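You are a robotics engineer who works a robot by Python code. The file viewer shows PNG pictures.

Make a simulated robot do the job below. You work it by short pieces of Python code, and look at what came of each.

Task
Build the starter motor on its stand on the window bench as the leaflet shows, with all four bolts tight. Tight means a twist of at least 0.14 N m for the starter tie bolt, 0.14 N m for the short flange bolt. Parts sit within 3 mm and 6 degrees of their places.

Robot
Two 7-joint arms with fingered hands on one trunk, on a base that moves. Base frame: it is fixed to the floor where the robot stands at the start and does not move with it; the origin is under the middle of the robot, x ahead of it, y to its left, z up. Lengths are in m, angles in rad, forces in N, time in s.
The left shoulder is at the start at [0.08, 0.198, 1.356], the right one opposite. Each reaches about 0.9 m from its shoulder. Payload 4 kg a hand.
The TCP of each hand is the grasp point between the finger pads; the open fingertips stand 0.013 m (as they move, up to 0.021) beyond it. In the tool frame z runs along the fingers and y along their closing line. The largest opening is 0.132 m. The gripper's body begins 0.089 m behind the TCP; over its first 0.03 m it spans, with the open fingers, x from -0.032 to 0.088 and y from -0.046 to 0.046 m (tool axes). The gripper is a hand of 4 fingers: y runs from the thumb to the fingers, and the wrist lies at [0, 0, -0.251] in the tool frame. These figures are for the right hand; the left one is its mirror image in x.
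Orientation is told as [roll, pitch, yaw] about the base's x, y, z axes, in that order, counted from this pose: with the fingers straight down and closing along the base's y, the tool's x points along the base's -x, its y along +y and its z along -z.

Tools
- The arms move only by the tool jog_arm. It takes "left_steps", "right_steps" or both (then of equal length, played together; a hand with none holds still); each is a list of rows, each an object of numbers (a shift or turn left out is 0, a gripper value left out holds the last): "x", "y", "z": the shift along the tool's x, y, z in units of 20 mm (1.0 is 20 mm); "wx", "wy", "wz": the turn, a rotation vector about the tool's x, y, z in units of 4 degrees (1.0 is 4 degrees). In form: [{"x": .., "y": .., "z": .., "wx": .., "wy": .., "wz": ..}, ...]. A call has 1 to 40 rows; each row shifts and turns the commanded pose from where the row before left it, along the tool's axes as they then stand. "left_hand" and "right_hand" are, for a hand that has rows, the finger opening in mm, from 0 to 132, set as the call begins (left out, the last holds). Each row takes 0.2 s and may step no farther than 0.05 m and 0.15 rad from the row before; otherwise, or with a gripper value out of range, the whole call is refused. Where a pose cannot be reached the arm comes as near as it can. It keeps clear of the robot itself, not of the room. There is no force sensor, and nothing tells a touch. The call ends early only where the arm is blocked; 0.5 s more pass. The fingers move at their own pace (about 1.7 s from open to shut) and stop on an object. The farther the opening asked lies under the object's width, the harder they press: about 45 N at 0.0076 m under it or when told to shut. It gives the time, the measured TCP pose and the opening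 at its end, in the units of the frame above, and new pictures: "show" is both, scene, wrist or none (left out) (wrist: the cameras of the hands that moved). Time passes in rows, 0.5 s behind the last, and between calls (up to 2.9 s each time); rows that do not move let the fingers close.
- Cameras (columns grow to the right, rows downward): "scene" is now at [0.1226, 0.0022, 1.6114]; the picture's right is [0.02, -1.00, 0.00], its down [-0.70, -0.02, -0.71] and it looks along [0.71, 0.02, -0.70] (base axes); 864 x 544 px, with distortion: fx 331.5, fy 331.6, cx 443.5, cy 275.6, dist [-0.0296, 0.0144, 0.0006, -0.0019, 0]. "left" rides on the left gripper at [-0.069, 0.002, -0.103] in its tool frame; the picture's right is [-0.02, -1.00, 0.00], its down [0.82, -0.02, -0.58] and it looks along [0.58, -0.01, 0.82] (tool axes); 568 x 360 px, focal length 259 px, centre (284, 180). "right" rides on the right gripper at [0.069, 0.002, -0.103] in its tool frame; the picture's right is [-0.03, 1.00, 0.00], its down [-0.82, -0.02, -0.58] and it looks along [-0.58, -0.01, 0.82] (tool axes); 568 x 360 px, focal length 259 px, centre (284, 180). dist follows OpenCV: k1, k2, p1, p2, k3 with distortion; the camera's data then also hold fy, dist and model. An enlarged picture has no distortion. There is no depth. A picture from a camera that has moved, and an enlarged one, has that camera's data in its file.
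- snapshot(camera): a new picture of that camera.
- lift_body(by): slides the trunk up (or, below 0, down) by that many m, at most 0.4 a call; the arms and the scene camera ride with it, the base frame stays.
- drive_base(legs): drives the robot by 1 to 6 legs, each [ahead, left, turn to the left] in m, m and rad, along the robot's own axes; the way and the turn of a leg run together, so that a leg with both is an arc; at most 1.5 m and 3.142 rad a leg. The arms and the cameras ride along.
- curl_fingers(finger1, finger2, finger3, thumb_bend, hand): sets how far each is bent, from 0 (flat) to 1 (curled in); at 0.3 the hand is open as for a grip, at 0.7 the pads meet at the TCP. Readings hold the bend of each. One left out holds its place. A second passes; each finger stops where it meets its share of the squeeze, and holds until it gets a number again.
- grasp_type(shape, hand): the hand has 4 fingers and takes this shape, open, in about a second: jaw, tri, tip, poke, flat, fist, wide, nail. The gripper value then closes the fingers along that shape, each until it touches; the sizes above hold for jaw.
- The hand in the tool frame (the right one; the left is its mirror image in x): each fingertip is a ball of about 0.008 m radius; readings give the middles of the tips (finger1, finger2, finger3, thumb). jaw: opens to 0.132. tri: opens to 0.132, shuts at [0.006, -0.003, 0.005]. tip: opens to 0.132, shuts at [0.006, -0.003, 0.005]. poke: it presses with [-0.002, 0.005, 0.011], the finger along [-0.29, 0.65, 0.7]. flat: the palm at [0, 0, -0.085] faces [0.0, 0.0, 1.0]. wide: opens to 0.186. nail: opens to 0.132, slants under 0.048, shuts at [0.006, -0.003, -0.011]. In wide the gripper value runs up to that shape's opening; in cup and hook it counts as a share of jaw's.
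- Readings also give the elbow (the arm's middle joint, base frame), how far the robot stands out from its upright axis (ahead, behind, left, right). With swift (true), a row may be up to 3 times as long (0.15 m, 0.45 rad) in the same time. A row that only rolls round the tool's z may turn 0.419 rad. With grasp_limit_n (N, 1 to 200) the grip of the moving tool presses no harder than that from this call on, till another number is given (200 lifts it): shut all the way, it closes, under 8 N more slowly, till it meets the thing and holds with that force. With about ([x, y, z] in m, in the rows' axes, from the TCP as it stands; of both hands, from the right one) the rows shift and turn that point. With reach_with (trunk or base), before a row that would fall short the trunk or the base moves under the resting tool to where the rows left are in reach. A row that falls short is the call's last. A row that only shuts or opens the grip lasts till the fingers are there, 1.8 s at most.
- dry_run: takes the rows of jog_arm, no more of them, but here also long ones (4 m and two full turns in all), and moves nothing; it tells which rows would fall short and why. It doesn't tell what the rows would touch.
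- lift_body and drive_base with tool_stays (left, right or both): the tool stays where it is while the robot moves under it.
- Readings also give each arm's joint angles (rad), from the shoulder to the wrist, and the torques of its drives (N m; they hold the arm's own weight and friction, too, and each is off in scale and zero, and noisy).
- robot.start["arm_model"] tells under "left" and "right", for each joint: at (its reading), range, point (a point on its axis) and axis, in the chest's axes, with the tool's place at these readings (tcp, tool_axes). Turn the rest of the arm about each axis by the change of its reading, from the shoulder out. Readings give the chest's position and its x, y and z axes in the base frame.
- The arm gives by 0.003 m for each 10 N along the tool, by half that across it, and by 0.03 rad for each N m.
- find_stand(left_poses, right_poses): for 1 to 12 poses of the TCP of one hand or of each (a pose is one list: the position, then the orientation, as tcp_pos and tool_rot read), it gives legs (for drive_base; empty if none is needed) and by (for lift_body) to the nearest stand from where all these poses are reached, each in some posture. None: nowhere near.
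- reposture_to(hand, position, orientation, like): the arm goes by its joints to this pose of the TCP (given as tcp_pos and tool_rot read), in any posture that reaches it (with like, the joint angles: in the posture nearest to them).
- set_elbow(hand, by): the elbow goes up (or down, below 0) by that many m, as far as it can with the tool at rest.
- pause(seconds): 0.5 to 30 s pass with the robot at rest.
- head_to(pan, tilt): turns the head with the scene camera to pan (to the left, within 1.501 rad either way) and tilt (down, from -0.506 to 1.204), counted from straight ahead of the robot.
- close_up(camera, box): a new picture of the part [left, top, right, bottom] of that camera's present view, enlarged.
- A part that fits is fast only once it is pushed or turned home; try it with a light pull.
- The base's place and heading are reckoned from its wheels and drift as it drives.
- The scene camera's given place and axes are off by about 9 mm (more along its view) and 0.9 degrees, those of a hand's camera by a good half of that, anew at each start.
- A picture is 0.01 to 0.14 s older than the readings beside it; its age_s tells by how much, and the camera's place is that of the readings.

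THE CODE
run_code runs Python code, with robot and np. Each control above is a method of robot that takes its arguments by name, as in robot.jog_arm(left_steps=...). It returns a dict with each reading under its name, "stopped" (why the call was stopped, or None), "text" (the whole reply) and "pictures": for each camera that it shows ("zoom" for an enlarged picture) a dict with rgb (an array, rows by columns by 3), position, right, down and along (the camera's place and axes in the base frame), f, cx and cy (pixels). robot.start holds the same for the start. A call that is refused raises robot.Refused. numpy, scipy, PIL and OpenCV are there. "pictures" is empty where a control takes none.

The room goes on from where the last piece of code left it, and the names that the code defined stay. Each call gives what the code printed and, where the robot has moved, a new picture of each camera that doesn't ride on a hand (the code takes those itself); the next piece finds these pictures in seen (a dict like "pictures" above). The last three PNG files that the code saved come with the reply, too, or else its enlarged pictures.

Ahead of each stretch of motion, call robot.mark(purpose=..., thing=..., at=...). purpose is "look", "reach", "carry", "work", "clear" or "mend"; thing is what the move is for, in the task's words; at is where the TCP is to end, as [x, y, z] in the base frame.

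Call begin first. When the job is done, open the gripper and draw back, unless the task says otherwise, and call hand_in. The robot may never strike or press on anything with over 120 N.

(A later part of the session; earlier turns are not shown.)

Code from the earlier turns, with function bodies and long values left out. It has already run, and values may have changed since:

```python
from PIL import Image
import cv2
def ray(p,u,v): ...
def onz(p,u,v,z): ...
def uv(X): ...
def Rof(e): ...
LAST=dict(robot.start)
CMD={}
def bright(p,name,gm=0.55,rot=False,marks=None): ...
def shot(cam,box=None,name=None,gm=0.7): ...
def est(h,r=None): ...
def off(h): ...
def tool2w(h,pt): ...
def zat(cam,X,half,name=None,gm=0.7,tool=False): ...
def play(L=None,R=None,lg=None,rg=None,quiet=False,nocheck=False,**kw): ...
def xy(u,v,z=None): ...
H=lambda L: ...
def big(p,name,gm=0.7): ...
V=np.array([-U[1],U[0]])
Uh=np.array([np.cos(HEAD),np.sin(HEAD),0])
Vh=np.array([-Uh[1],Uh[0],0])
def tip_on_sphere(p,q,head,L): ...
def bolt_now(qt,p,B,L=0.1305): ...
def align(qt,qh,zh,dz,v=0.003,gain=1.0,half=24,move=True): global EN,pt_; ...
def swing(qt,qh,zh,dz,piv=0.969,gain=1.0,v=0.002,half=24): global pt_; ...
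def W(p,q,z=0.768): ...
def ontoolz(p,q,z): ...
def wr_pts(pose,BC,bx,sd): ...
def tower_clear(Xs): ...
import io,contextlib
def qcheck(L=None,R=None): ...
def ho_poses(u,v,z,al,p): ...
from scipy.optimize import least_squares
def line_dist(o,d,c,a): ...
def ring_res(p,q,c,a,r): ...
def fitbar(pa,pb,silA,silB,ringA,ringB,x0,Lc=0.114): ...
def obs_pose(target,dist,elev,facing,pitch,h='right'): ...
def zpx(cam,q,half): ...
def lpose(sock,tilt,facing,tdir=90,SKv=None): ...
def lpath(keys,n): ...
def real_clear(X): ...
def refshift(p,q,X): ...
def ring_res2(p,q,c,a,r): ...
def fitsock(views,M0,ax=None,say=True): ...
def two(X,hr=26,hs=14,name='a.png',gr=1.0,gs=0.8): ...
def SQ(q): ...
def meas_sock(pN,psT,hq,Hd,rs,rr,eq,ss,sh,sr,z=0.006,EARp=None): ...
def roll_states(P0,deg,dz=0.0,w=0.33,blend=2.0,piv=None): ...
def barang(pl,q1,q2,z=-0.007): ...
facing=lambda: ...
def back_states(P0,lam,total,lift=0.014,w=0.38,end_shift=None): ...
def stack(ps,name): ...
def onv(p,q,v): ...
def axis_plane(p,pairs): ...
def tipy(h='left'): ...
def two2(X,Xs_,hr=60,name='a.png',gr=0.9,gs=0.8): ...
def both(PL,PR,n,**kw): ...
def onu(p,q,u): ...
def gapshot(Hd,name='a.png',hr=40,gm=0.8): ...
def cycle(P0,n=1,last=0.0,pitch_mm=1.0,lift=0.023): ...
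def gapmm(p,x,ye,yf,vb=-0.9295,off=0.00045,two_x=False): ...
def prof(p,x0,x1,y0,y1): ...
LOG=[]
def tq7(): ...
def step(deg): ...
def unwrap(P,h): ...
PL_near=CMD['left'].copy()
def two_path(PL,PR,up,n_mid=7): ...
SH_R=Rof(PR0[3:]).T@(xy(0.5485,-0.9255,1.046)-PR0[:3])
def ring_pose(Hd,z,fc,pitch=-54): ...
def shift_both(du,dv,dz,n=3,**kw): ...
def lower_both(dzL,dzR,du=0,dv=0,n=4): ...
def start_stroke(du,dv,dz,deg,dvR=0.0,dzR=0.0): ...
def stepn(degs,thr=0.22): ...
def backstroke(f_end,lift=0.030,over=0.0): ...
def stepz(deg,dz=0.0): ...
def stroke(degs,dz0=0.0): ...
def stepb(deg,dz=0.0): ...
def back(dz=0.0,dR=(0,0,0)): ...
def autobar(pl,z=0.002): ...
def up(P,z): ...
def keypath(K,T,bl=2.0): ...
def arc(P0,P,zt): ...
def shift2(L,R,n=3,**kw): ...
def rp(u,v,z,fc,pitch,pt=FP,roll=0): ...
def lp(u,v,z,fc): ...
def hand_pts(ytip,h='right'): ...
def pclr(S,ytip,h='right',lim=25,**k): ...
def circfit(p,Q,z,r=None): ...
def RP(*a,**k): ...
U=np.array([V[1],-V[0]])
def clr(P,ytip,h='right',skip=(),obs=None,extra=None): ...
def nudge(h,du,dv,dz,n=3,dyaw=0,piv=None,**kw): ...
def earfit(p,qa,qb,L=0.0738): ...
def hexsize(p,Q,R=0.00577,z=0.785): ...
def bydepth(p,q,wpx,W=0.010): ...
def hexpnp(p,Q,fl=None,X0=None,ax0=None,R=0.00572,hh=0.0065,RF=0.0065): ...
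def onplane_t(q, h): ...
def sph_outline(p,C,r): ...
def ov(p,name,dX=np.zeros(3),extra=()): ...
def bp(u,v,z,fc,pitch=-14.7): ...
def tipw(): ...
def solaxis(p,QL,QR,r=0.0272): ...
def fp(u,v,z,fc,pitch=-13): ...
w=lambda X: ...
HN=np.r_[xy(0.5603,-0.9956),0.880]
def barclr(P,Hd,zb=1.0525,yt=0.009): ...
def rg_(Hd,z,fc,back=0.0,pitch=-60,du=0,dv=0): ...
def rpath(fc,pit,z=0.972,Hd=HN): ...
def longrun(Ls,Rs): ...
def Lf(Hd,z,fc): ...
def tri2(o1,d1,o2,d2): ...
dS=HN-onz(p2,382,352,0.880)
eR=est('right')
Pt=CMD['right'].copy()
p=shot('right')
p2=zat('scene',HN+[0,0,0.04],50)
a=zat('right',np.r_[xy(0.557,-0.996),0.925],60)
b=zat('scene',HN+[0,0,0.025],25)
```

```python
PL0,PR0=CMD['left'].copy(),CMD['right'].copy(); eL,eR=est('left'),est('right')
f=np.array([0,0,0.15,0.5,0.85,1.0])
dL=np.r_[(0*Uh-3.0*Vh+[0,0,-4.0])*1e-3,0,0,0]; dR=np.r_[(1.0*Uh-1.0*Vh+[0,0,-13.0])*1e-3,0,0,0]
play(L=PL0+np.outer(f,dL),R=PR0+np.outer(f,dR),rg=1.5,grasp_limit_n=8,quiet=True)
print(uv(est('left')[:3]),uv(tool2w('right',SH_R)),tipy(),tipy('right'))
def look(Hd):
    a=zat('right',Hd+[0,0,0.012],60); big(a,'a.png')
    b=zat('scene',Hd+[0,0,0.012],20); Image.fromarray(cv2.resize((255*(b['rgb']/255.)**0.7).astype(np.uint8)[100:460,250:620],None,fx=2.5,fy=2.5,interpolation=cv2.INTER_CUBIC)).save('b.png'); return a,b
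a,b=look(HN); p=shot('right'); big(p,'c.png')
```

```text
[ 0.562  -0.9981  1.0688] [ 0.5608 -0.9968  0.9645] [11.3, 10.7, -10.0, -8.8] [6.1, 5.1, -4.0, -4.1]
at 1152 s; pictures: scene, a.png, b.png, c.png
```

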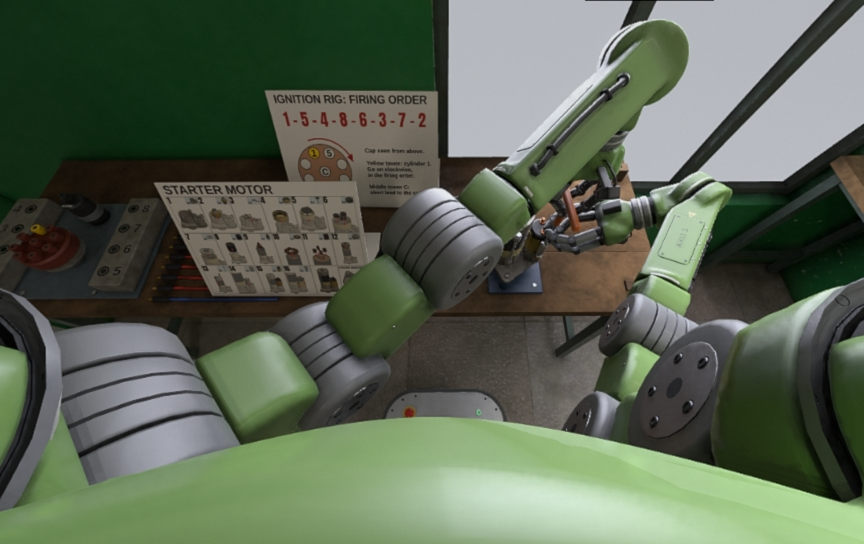

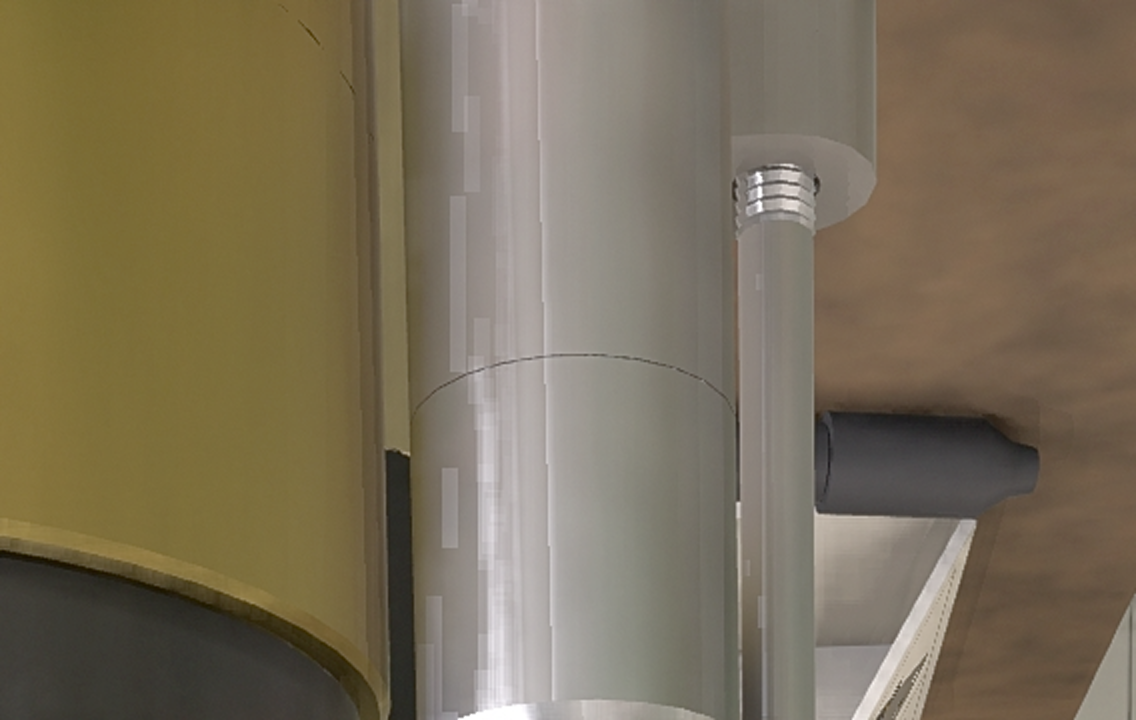

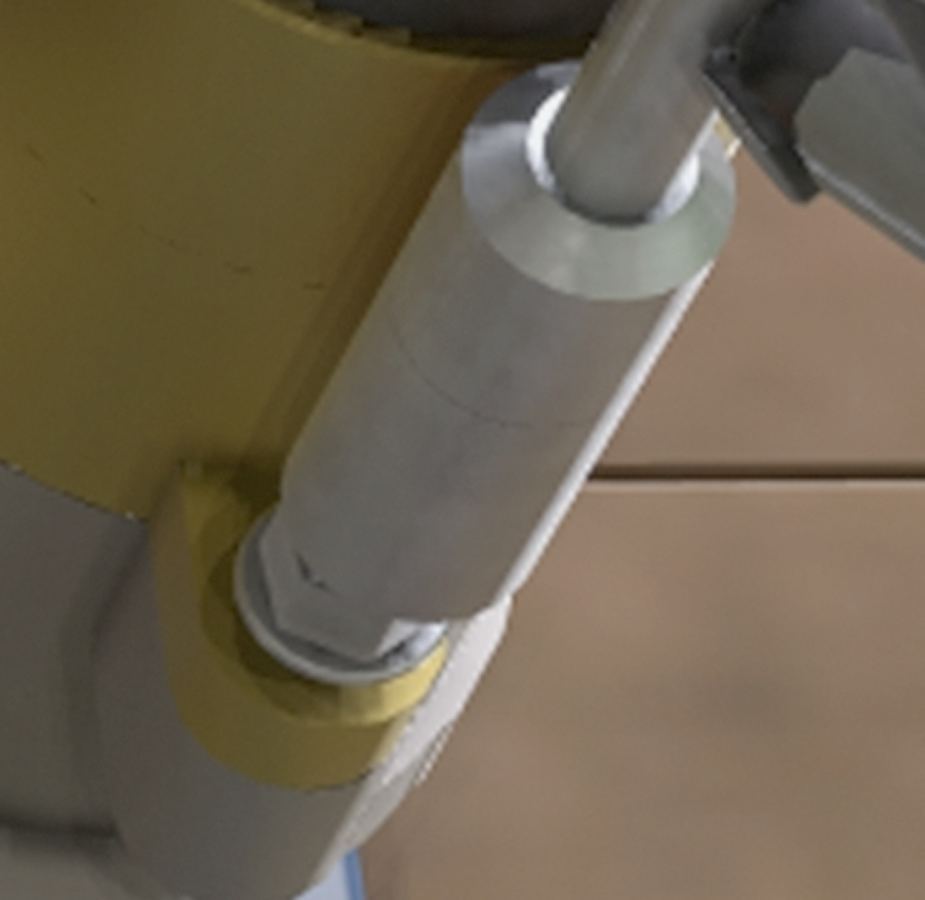

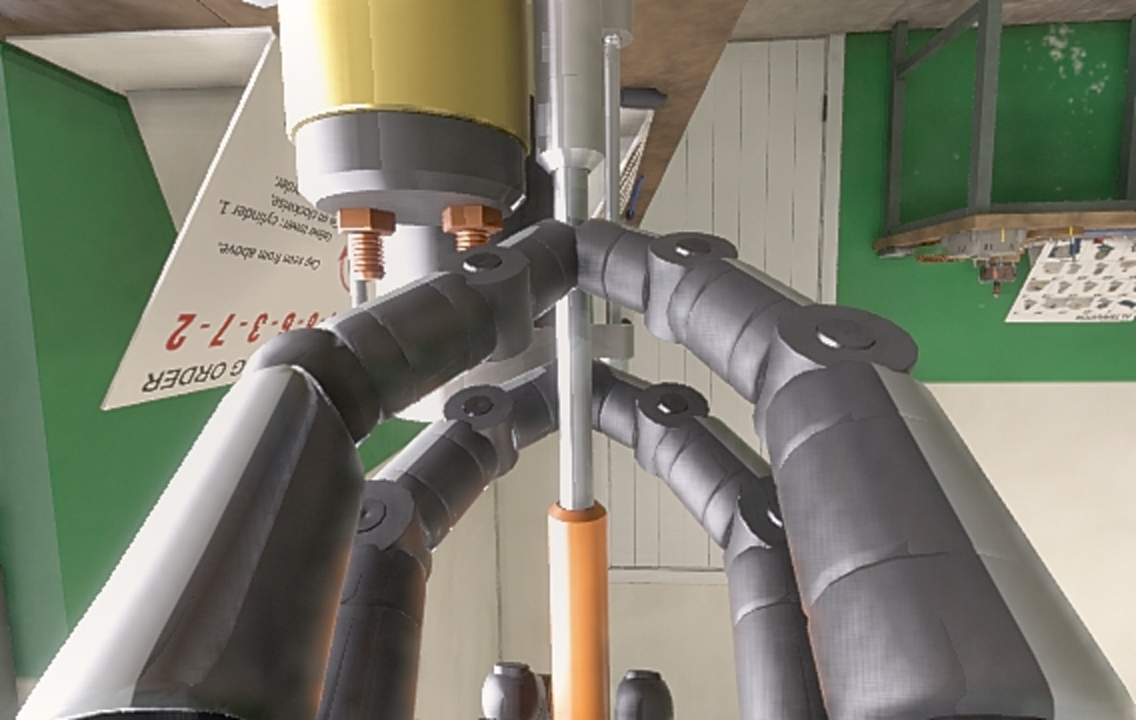

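```python
def sfit(b,Q,z,r):
    P=np.array([onz(b,(q[0]+0.5)/2.5-0.5+250,(q[1]+0.5)/2.5-0.5+100,z) for q in Q])[:,:2]
    s=least_squares(lambda c:(np.linalg.norm(P-c,axis=1)-r)*1e3,P.mean(0)+0.003*U[:2],x_scale=1e-3); return np.round(uv(np.r_[s.x,z])*1000,1),round(np.abs(s.fun).max(),2)
print(sfit(b,[(235,585),(250,632),(290,668),(345,685),(400,672),(435,645)],0.8733,0.0065))
print(sfit(b,[(281,500),(300,555),(330,590),(400,620),(450,620),(490,605),(515,585)],0.8823,0.0078))
print(sfit(b,[(462,165),(490,245),(560,290),(620,299),(700,270),(736,185)],0.9223,0.0078))
print(sfit(b,[(175,690),(215,755),(300,789),(360,778)],0.862,0.0075))
def cyl(a,QL,QR,r): 
    with contextlib.redirect_stdout(io.StringIO()): return np.round(solaxis(a,QL,QR,r)[0]*1000,1)
print(cyl(a,[(402,60),(412,420)],[(731,60),(738,420)],0.0078), cyl(a,[(416,690)],[(739,690)],0.0078))
c=zat('right',np.r_[xy(0.597,-0.9957),0.91],100); big(c,'a.png')
```

```text
(array([ 559.9, -994.1,  873.3]), np.float64(0.13))
(array([ 560.8, -996. ,  882.3]), np.float64(0.08))
(array([ 560.5, -996.1,  922.3]), np.float64(0.12))
(array([ 559.6, -994.1,  862. ]), np.float64(0.04))
[ 560.4 -997.6] [ 560.4 -997.8]
at 1152 s; pictures: a.png
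```

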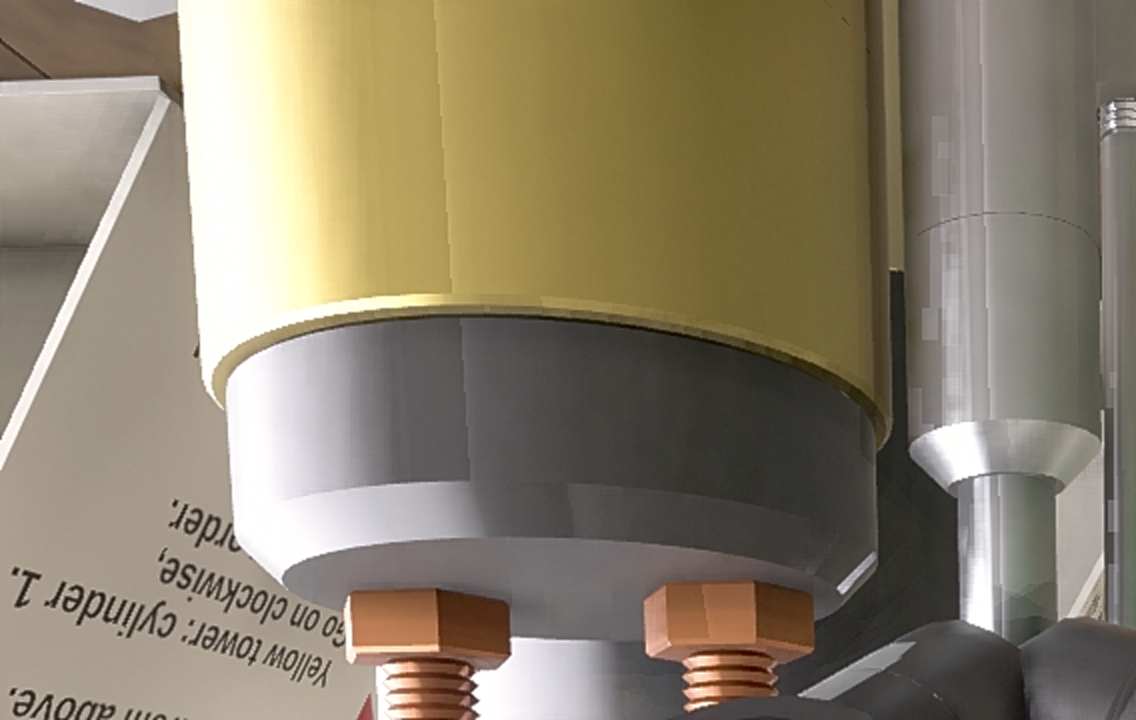

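```python
print('sol',cyl(c,[(180,30),(201,370)],[(882,40),(890,400)],0.0272))
shift2((-1.0,1.2,0),(-0.7,1.5,0),n=2)
a,b=look(HN); print(uv(est('left')[:3]),uv(tool2w('right',SH_R)))
```

```text
sol [ 597.5 -994.9]
moved L [-2.4  1.9  1.4] R [-2.2  1.6  0.8] [9.7, 10.2, -10.0, -10.3] [6.8, 5.1, -4.0, -4.1]
[ 0.5596 -0.9961  1.0702] [ 0.5586 -0.9952  0.9653]
at 1153 s; pictures: scene, a.png, b.png
```

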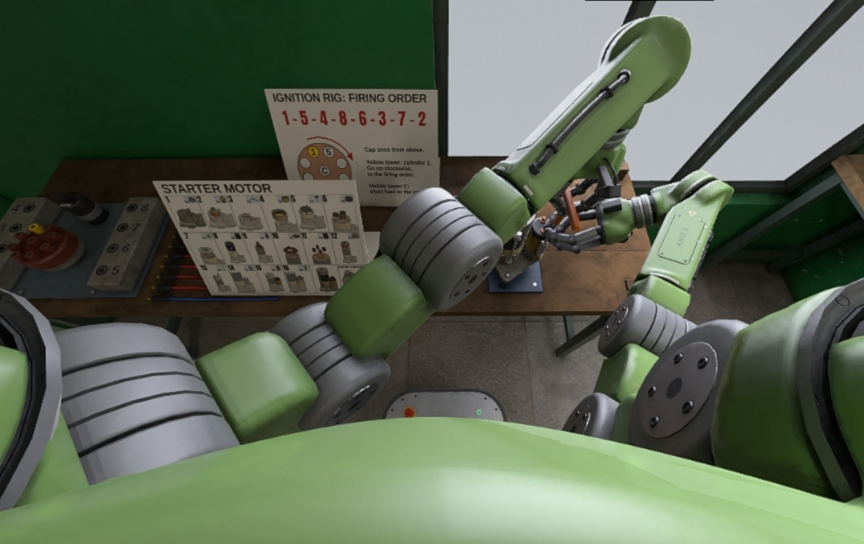

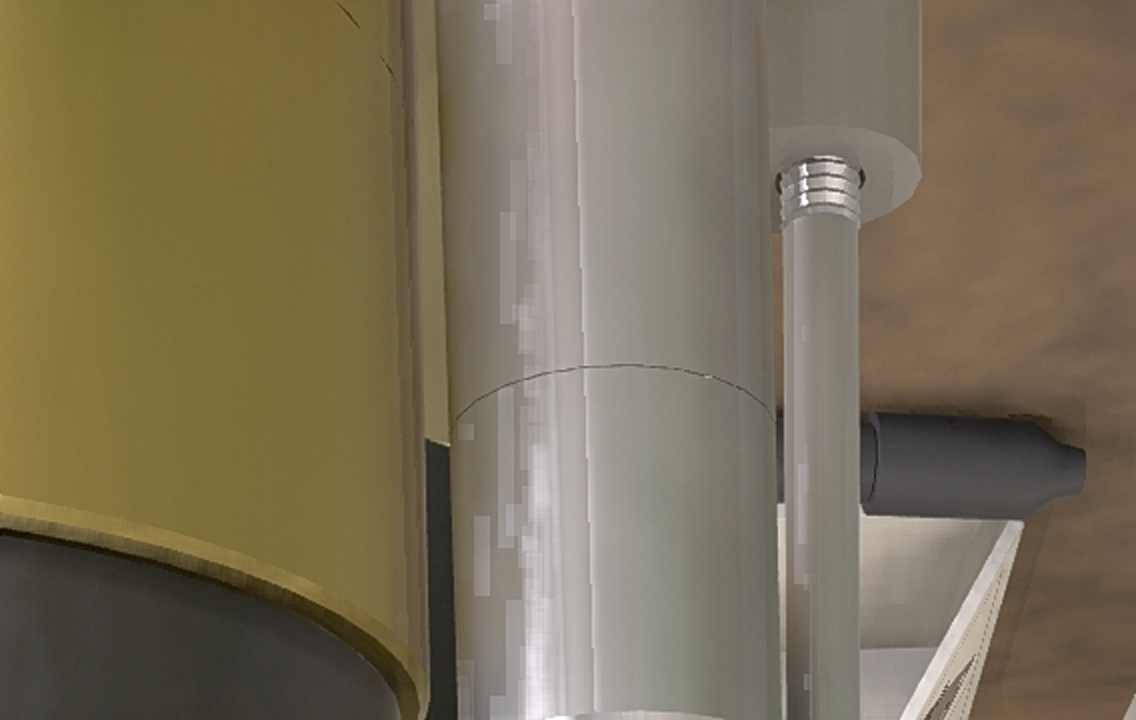

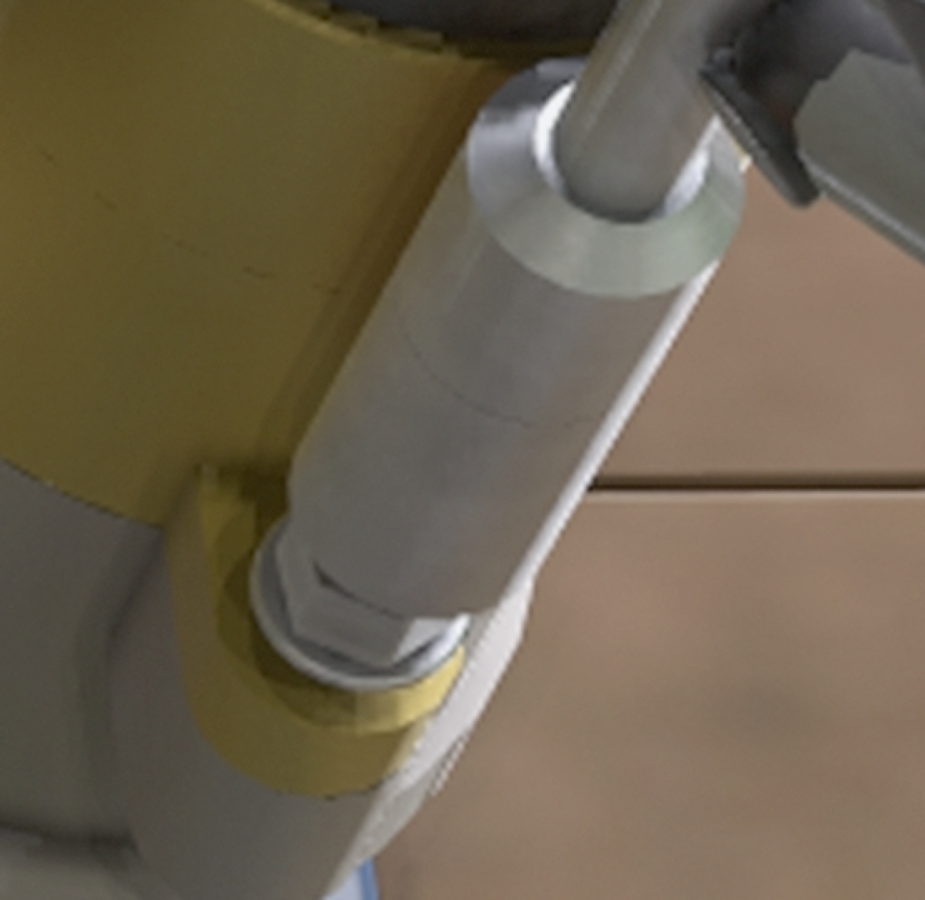

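```python
print(sfit(b,[(251,588),(266,636),(306,672),(365,690),(420,678),(455,648)],0.8733,0.0065))
print(sfit(b,[(290,495),(308,550),(340,586),(405,615),(455,617),(495,602)],0.8837,0.0078))
print(sfit(b,[(469,162),(497,242),(567,287),(627,297),(706,268),(743,182)],0.9237,0.0078))
print(cyl(a,[(438,60),(450,420)],[(767,60),(776,420)],0.0078))
for q in ((416,60),(424,420)):
    o,d=ray(a,*H([q])[0]); print(uv(o),uv(o+d*(( -0.9949-o[:2]@V[:2])/(d[:2]@V[:2]))))
print(LAST['chest position'])
```

```text
(array([ 560.1, -994.1,  873.3]), np.float64(0.06))
(array([ 560.8, -995.1,  883.7]), np.float64(0.13))
(array([ 560.1, -994.9,  923.7]), np.float64(0.14))
[ 558.7 -996.1]
[ 0.5513 -1.1186  0.9583] [ 0.5679 -0.9949  0.8896]
[ 0.5513 -1.1186  0.9583] [ 0.5679 -0.9949  0.9063]
[0.3042, -0.7143, 1.3345]
at 1153 s; pictures: none, as the robot has not moved
```

```python
robot.mark(purpose='work',thing='socket wrench onto the short flange bolt',at=[float(x) for x in CMD['left'][:3]-[0,0,0.011]])
lower_both(10.5,3.0,du=-0.4,dv=0.9)
a,b=look(HN); pl=shot('left'); big(pl,'c.png'); print(LAST['chest position'])
```

```text
[ 0.5596 -0.9961  1.0615] [ 0.5574 -0.9999  0.9604] [6.9, 7.4, -9.3, -8.7] [6.8, 5.1, -4.0, -4.7]
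[0.3045, -0.7143, 1.3345]
at 1154 s; pictures: scene, a.png, b.png, c.png
```

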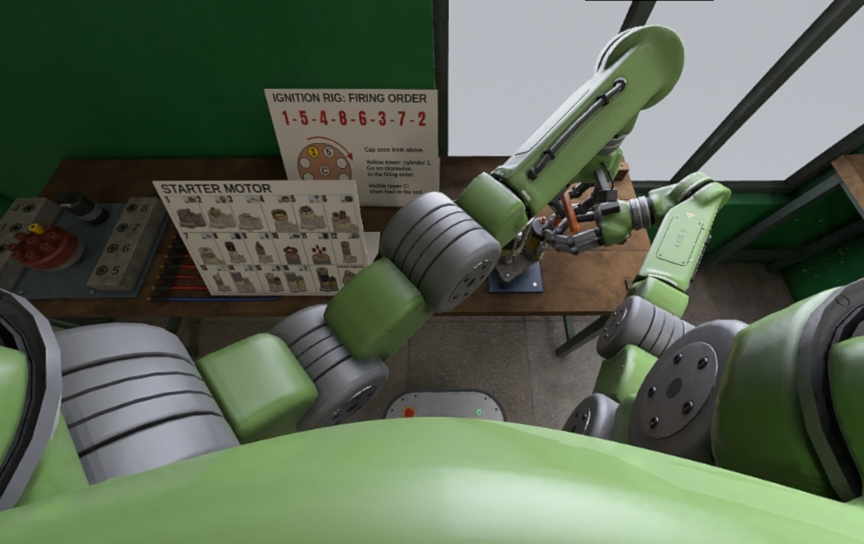

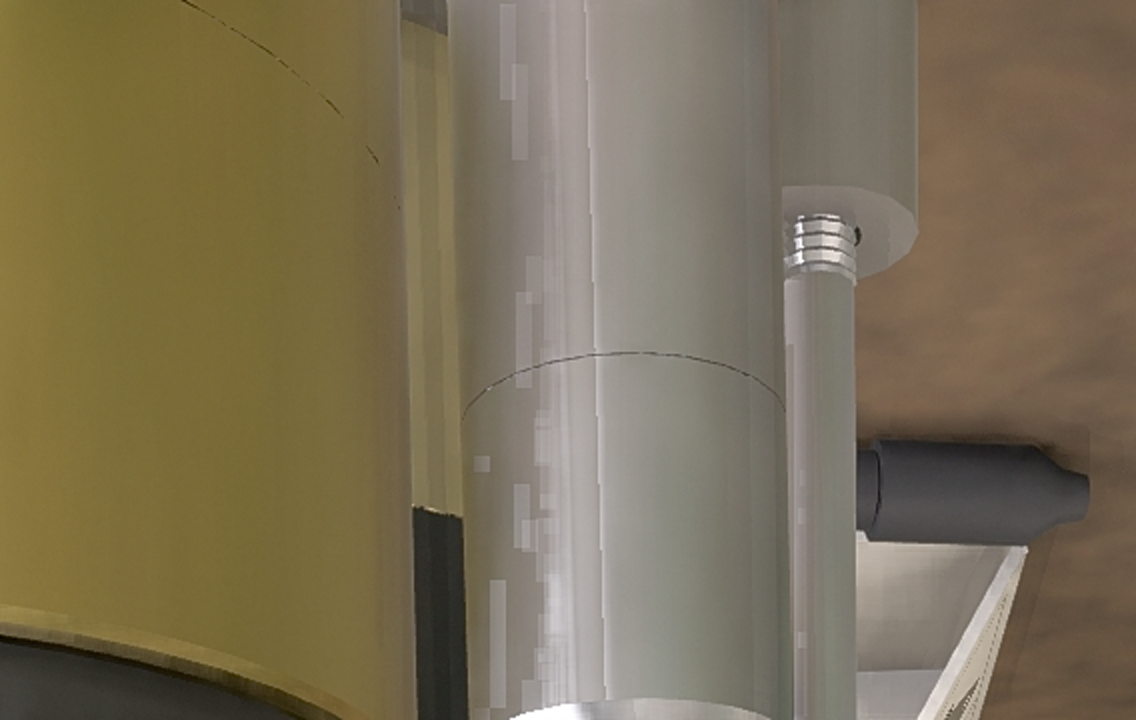

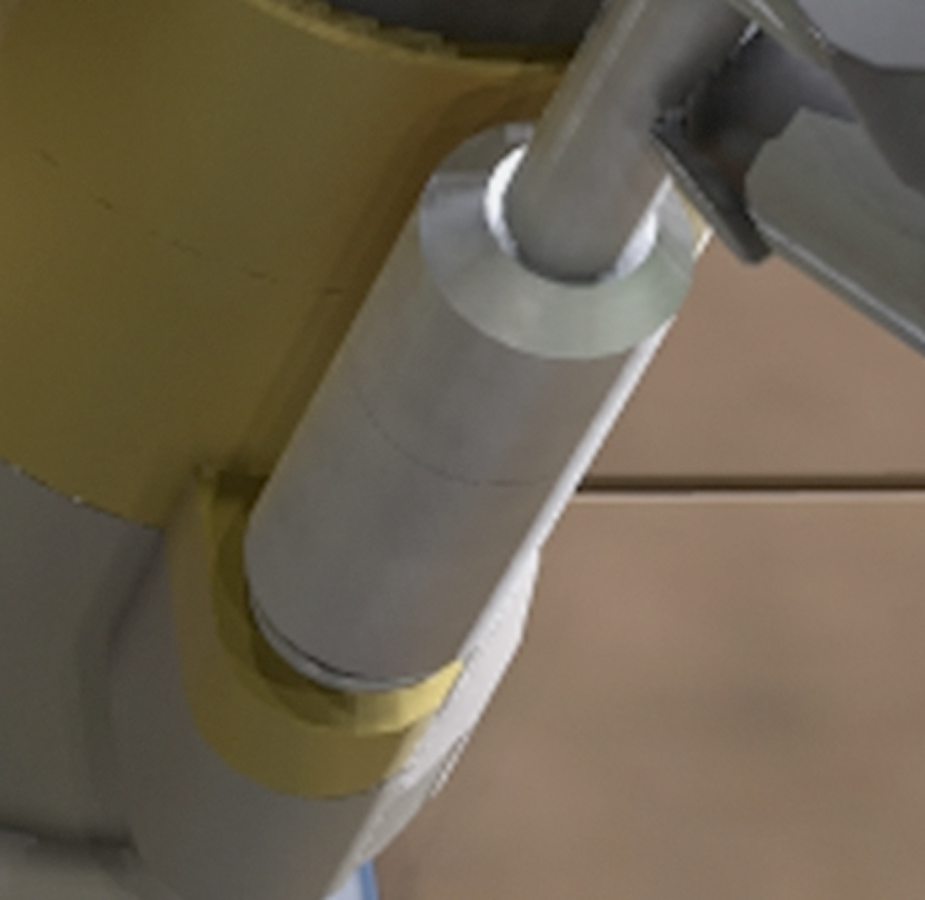

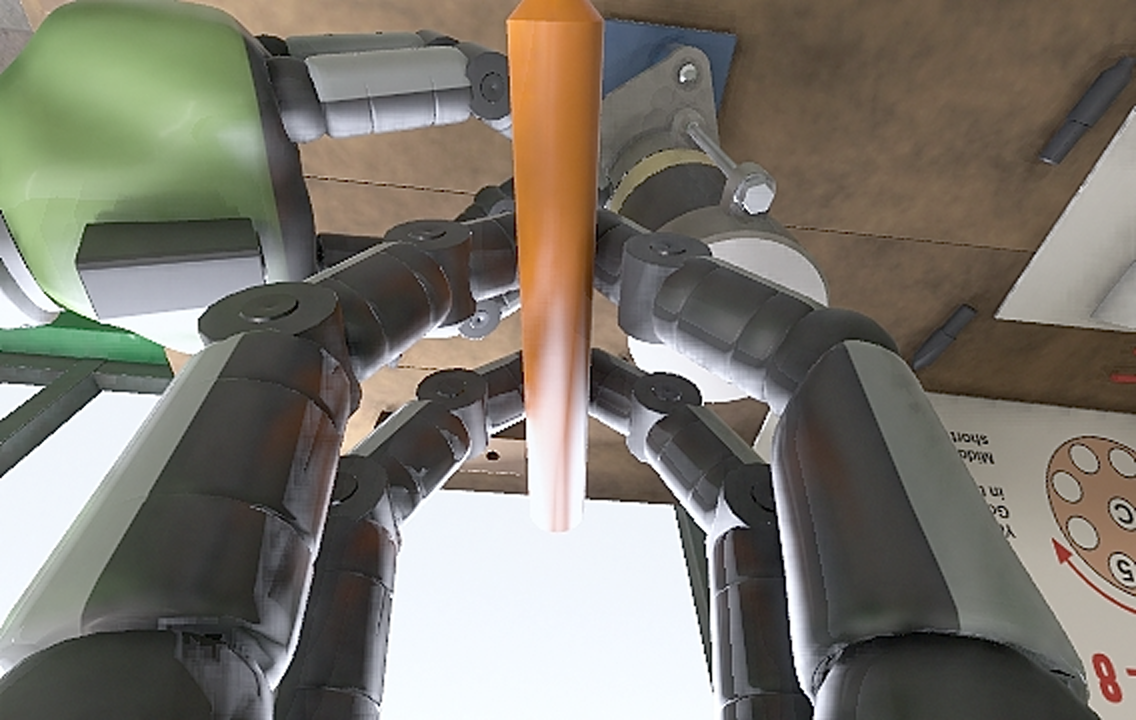

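```python
c=zat('right',np.r_[xy(0.597,-0.9957),0.91],100); big(c,'a.png')
print('socket',cyl(a,[(450,60),(462,420)],[(779,60),(787,420)],0.0078))
aE,cE=a,c
for l in LOG[-45:]: print(l)
print(uv(PL_near[:3]),len(LOG),off('left'),off('right'))
```

```text
socket [ 558.  -994.6]
(-44.7, 0.05, -1, [26.9, 27.7, -28.5, -28.0], 1.1634)
(-59.5, -0.11, 3, [29.7, 27.7, -29.7, -28.0], 1.1634)
(-74.6, -0.15, 1, [29.0, 27.7, -28.5, -28.0], 1.1626)
(-89.9, -0.21, -3, [27.7, 27.7, -28.6, -28.0], 1.163)
(-104.4, -0.23, 4, [27.7, 27.7, -28.6, -28.0], 1.1622)
(-116.3, -0.14, 6, [27.7, 27.7, -27.8, -28.0], 1.1631)
[ 0.5475 -0.9271  1.1593] 6 [-0.0012 -0.003  -0.001  -0.0018  0.0023 -0.0008] [-0.0008  0.0003  0.0001 -0.0032  0.0084  0.0047]
at 1154 s; pictures: a.png
```

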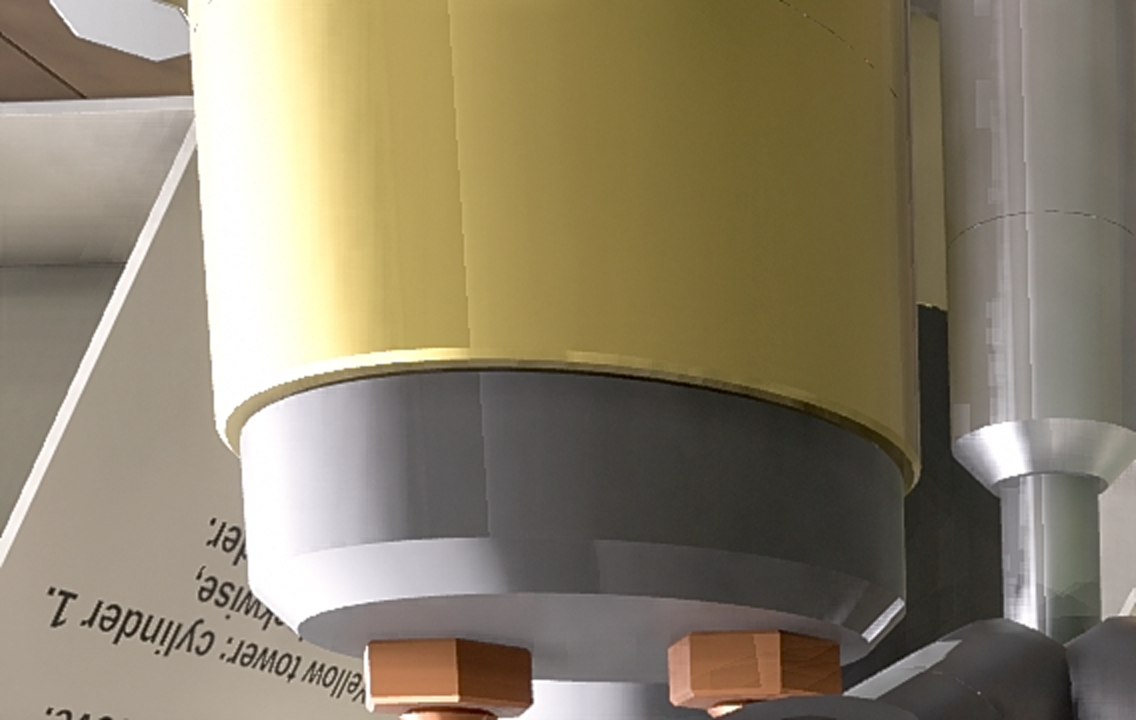

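```python
print('sol',cyl(c,[(196,100),(214,420)],[(911,100),(919,450)],0.0272))
def sweep(f_end,dz=0.0,pre=0,lg=None):
    P0=CMD['left'].copy(); d=f_end-facing(); n=int(np.ceil(abs(d)/23.0))+1
    w=np.ones(n); w[0]=0.45; w[-1]=0.55; f=np.cumsum(w)/w.sum()
    S=[P0+[0,0,dz*(i+1)/pre,0,0,0] for i in range(pre)]+[P0+[0,0,dz if pre else dz*x,0,0,np.radians(d)*x] for x in f]
    play(L=np.array(S),R=np.array([CMD['right']]),lg=lg,quiet=True,swift=True)
    pl=shot('left'); print('stroke',round(facing(),1),uv(est('left')[:3]),uv(tool2w('right',SH_R)),tipy(),tq7(),'bar',autobar(pl)); return pl
robot.mark(purpose='work',thing='short flange bolt (run down with the wrench)',at=[float(x) for x in CMD['left'][:3]+[0,0,0.005]])
pl=sweep(-168,dz=0.005,pre=2,lg=40)
a,b=look(HN); big(pl,'a.png')
```

```text
sol [ 595.9 -994.5]
stroke -168.2 [ 0.5607 -0.9969  1.0662] [ 0.5584 -0.9963  0.9611] [27.1, 28.0, -27.2, -28.5] 0.02 bar (np.float64(-34.2), array([ 1.1, -1.1]))
at 1157 s; pictures: scene, b.png, a.png
```

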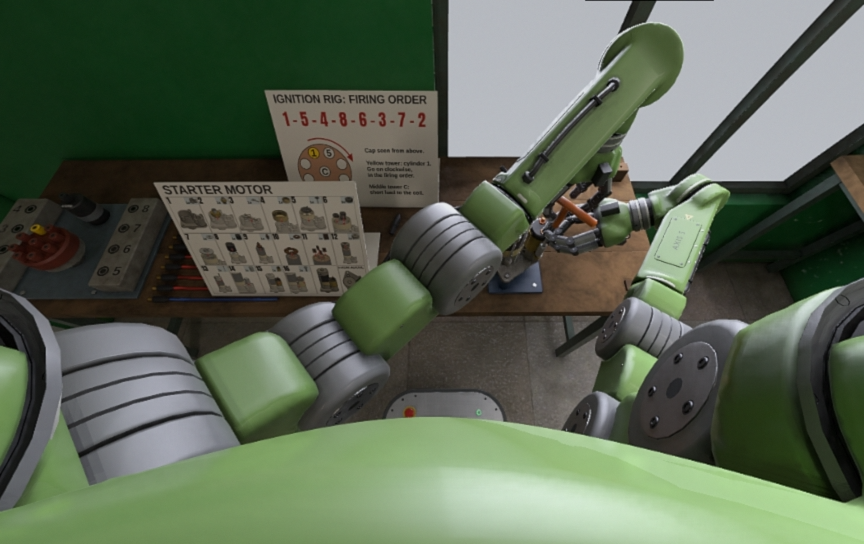

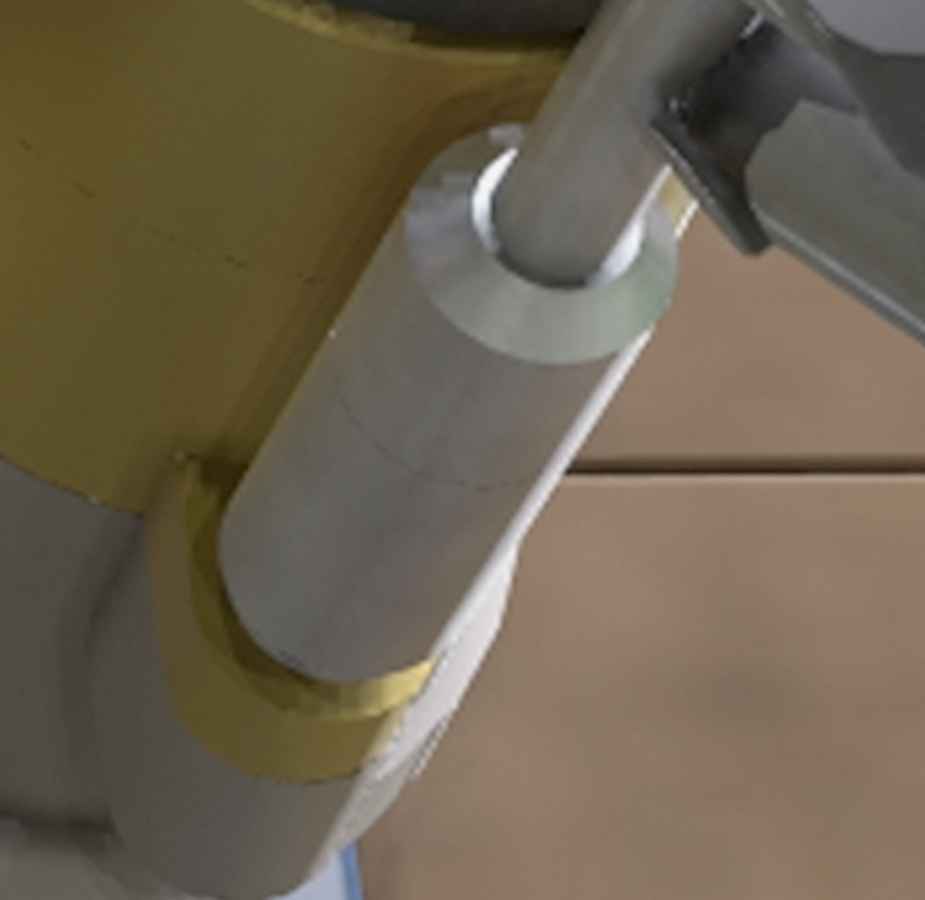

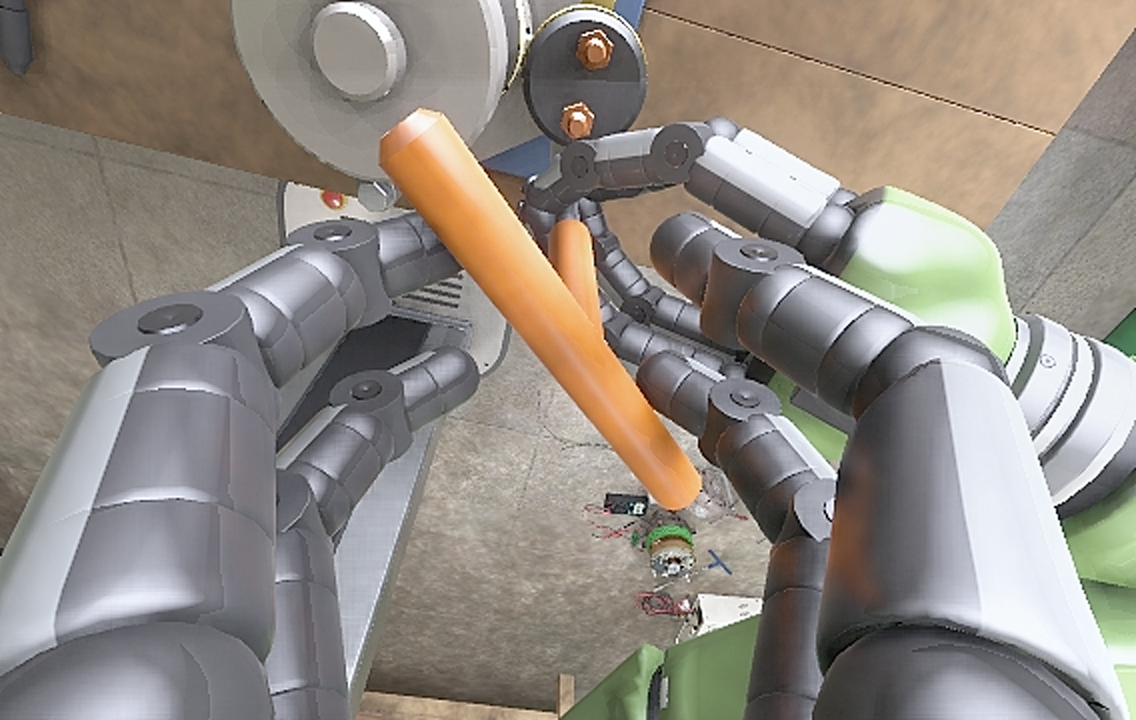

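```python
TURN=138; ZM0=0.8745
def cycle():
    global TURN
    zt=ZM0-TURN/360*1e-3+0.1915; dz=float(np.clip(zt-est('left')[2],-0.002,0.002))
    back(dz if abs(dz)>0.0007 else 0.0)
    pl=shot('left'); ang,cen=autobar(pl); print('  bar',ang,cen)
    if not(-24<ang<10) or np.abs(cen).max()>9 or max(abs(np.array(tipy())))>31: big(pl,'a.png'); return False
    pl=sweep(-168); ang2,cen=autobar(pl); TURN+=180
    big(pl,'a.png')
    return -43<ang2<-26 and tq7()>-0.08 and max(abs(np.array(tipy())))<31
for i in range(4):
    if not cycle(): print('stopped'); break
print(TURN); a,b=look(HN); big(shot('left'),'c.png')
```

```text
back 35.8 [ 0.5606 -0.9955  1.0655] [ 0.5574 -1.0018  0.9597] [28.3, 28.0, -27.2, -28.5] 0.04
  bar -12.3 [-37.9  11.4]
stopped
138
at 1160 s; pictures: scene, a.png, b.png, c.png
```

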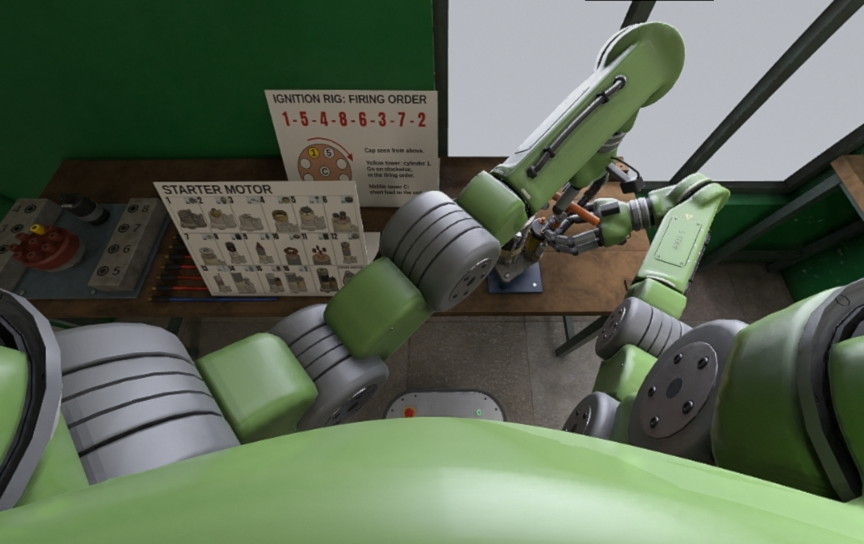

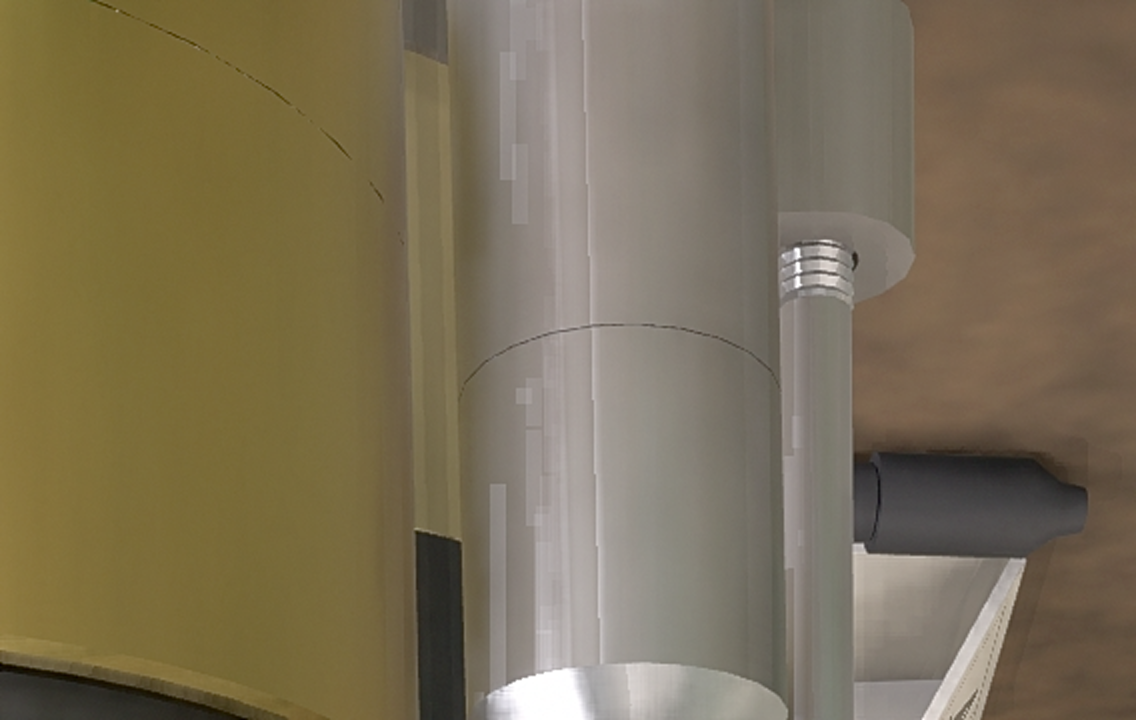

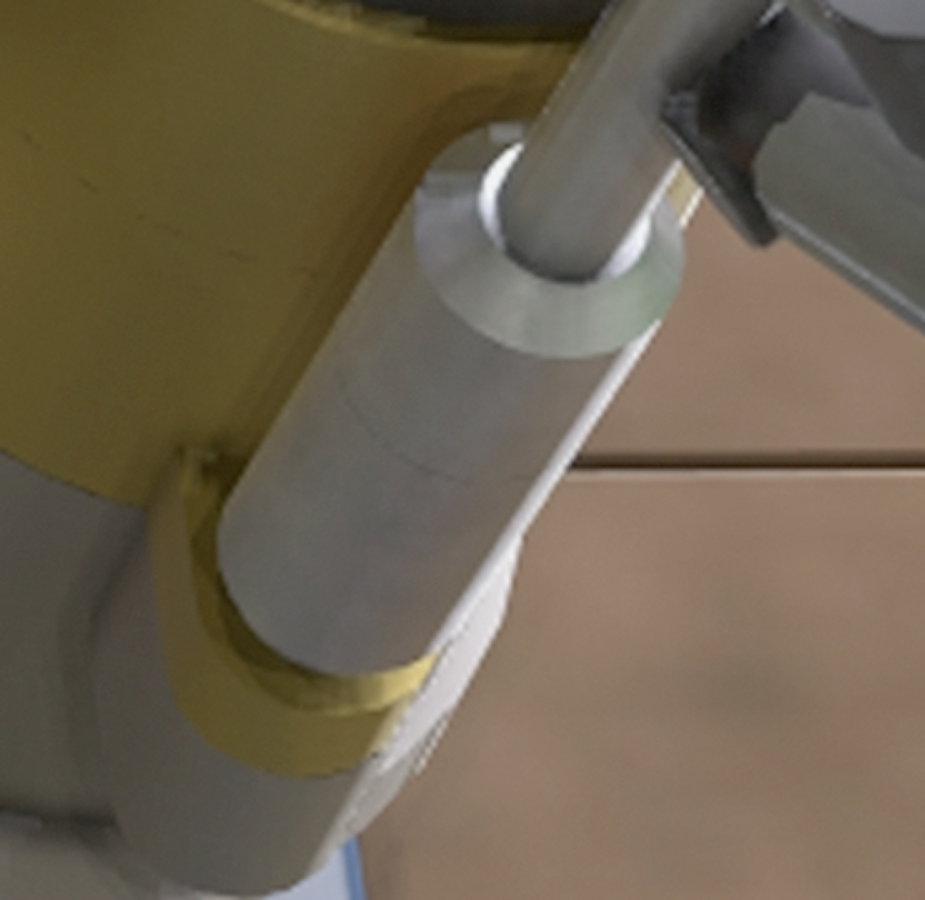

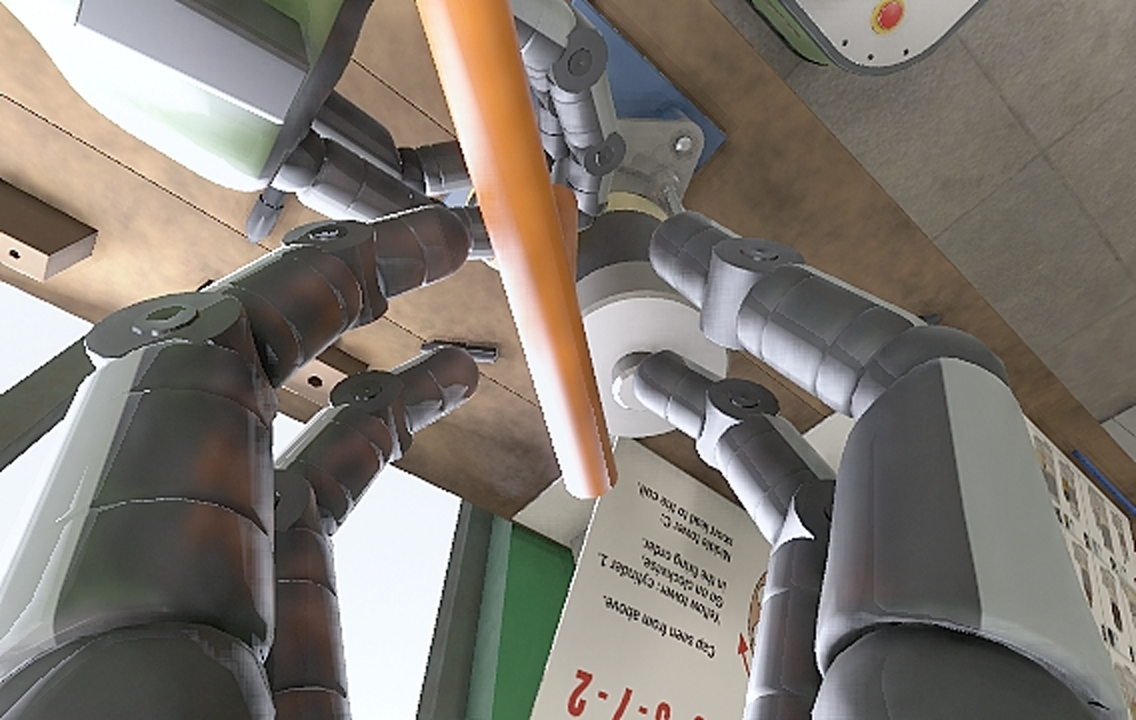

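```python
def barok(pl,lo,hi):
    ang,cen=autobar(pl); t=np.radians(ang); lat=-cen[0]*np.sin(t)+cen[1]*np.cos(t); print('  bar',ang,round(lat,1))
    return lo<ang<hi and abs(lat)<8 and max(abs(np.array(tipy())))<31
def ret(dR=(0,0,0)):
    zt=ZM0-TURN/360*1e-3+0.1915; dz=float(np.clip(zt-est('left')[2],-0.002,0.002))
    back(dz if abs(dz)>0.0007 else 0.0,dR); pl=shot('left'); big(pl,'c.png'); return barok(pl,-24,10)
def fwd():
    global TURN
    pl=sweep(-168); TURN+=180; big(pl,'a.png'); return barok(pl,-43,-26) and tq7()>-0.08
ok=fwd() and ret((1.0,1.2,0.5)) and fwd() and ret() and fwd()
print(ok,TURN); b=zat('scene',HN+[0,0,0.012],20)
def crop(b): Image.fromarray(cv2.resize((255*(b['rgb']/255.)**0.7).astype(np.uint8)[100:460,250:620],None,fx=2.5,fy=2.5,interpolation=cv2.INTER_CUBIC)).save('b.png')
crop(b)
```

```text
stroke -168.0 [ 0.5592 -0.9967  1.0658] [ 0.5576 -0.996   0.9606] [27.1, 28.0, -29.5, -28.5] 0.04 bar (np.float64(-34.0), array([-7.6,  2.2]))
  bar -34.0 -2.4
back 36.0 [ 0.5601 -0.9961  1.0651] [ 0.5594 -1.0001  0.9592] [28.0, 28.0, -27.7, -28.5] 0.01
  bar -14.0 2.0
stroke -168.0 [ 0.5604 -0.9966  1.064 ] [ 0.5606 -0.9945  0.9597] [26.2, 28.0, -28.9, -28.5] 0.02 bar (np.float64(-32.7), array([-3.7, -0.1]))
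  bar -32.7 -2.1
back 36.0 [ 0.5599 -0.9966  1.065 ] [ 0.5596 -1.001   0.9602] [28.1, 28.0, -28.1, -28.5] -0.01
  bar -13.1 1.6
stroke -167.8 [ 0.5602 -0.9964  1.0653] [ 0.5603 -0.9949  0.9608] [26.4, 28.0, -28.9, -28.5] 0.03 bar (np.float64(-32.1), array([-3.8,  0.3]))
  bar -32.1 -1.8
True 678
at 1175 s; pictures: scene, c.png, a.png, b.png
```

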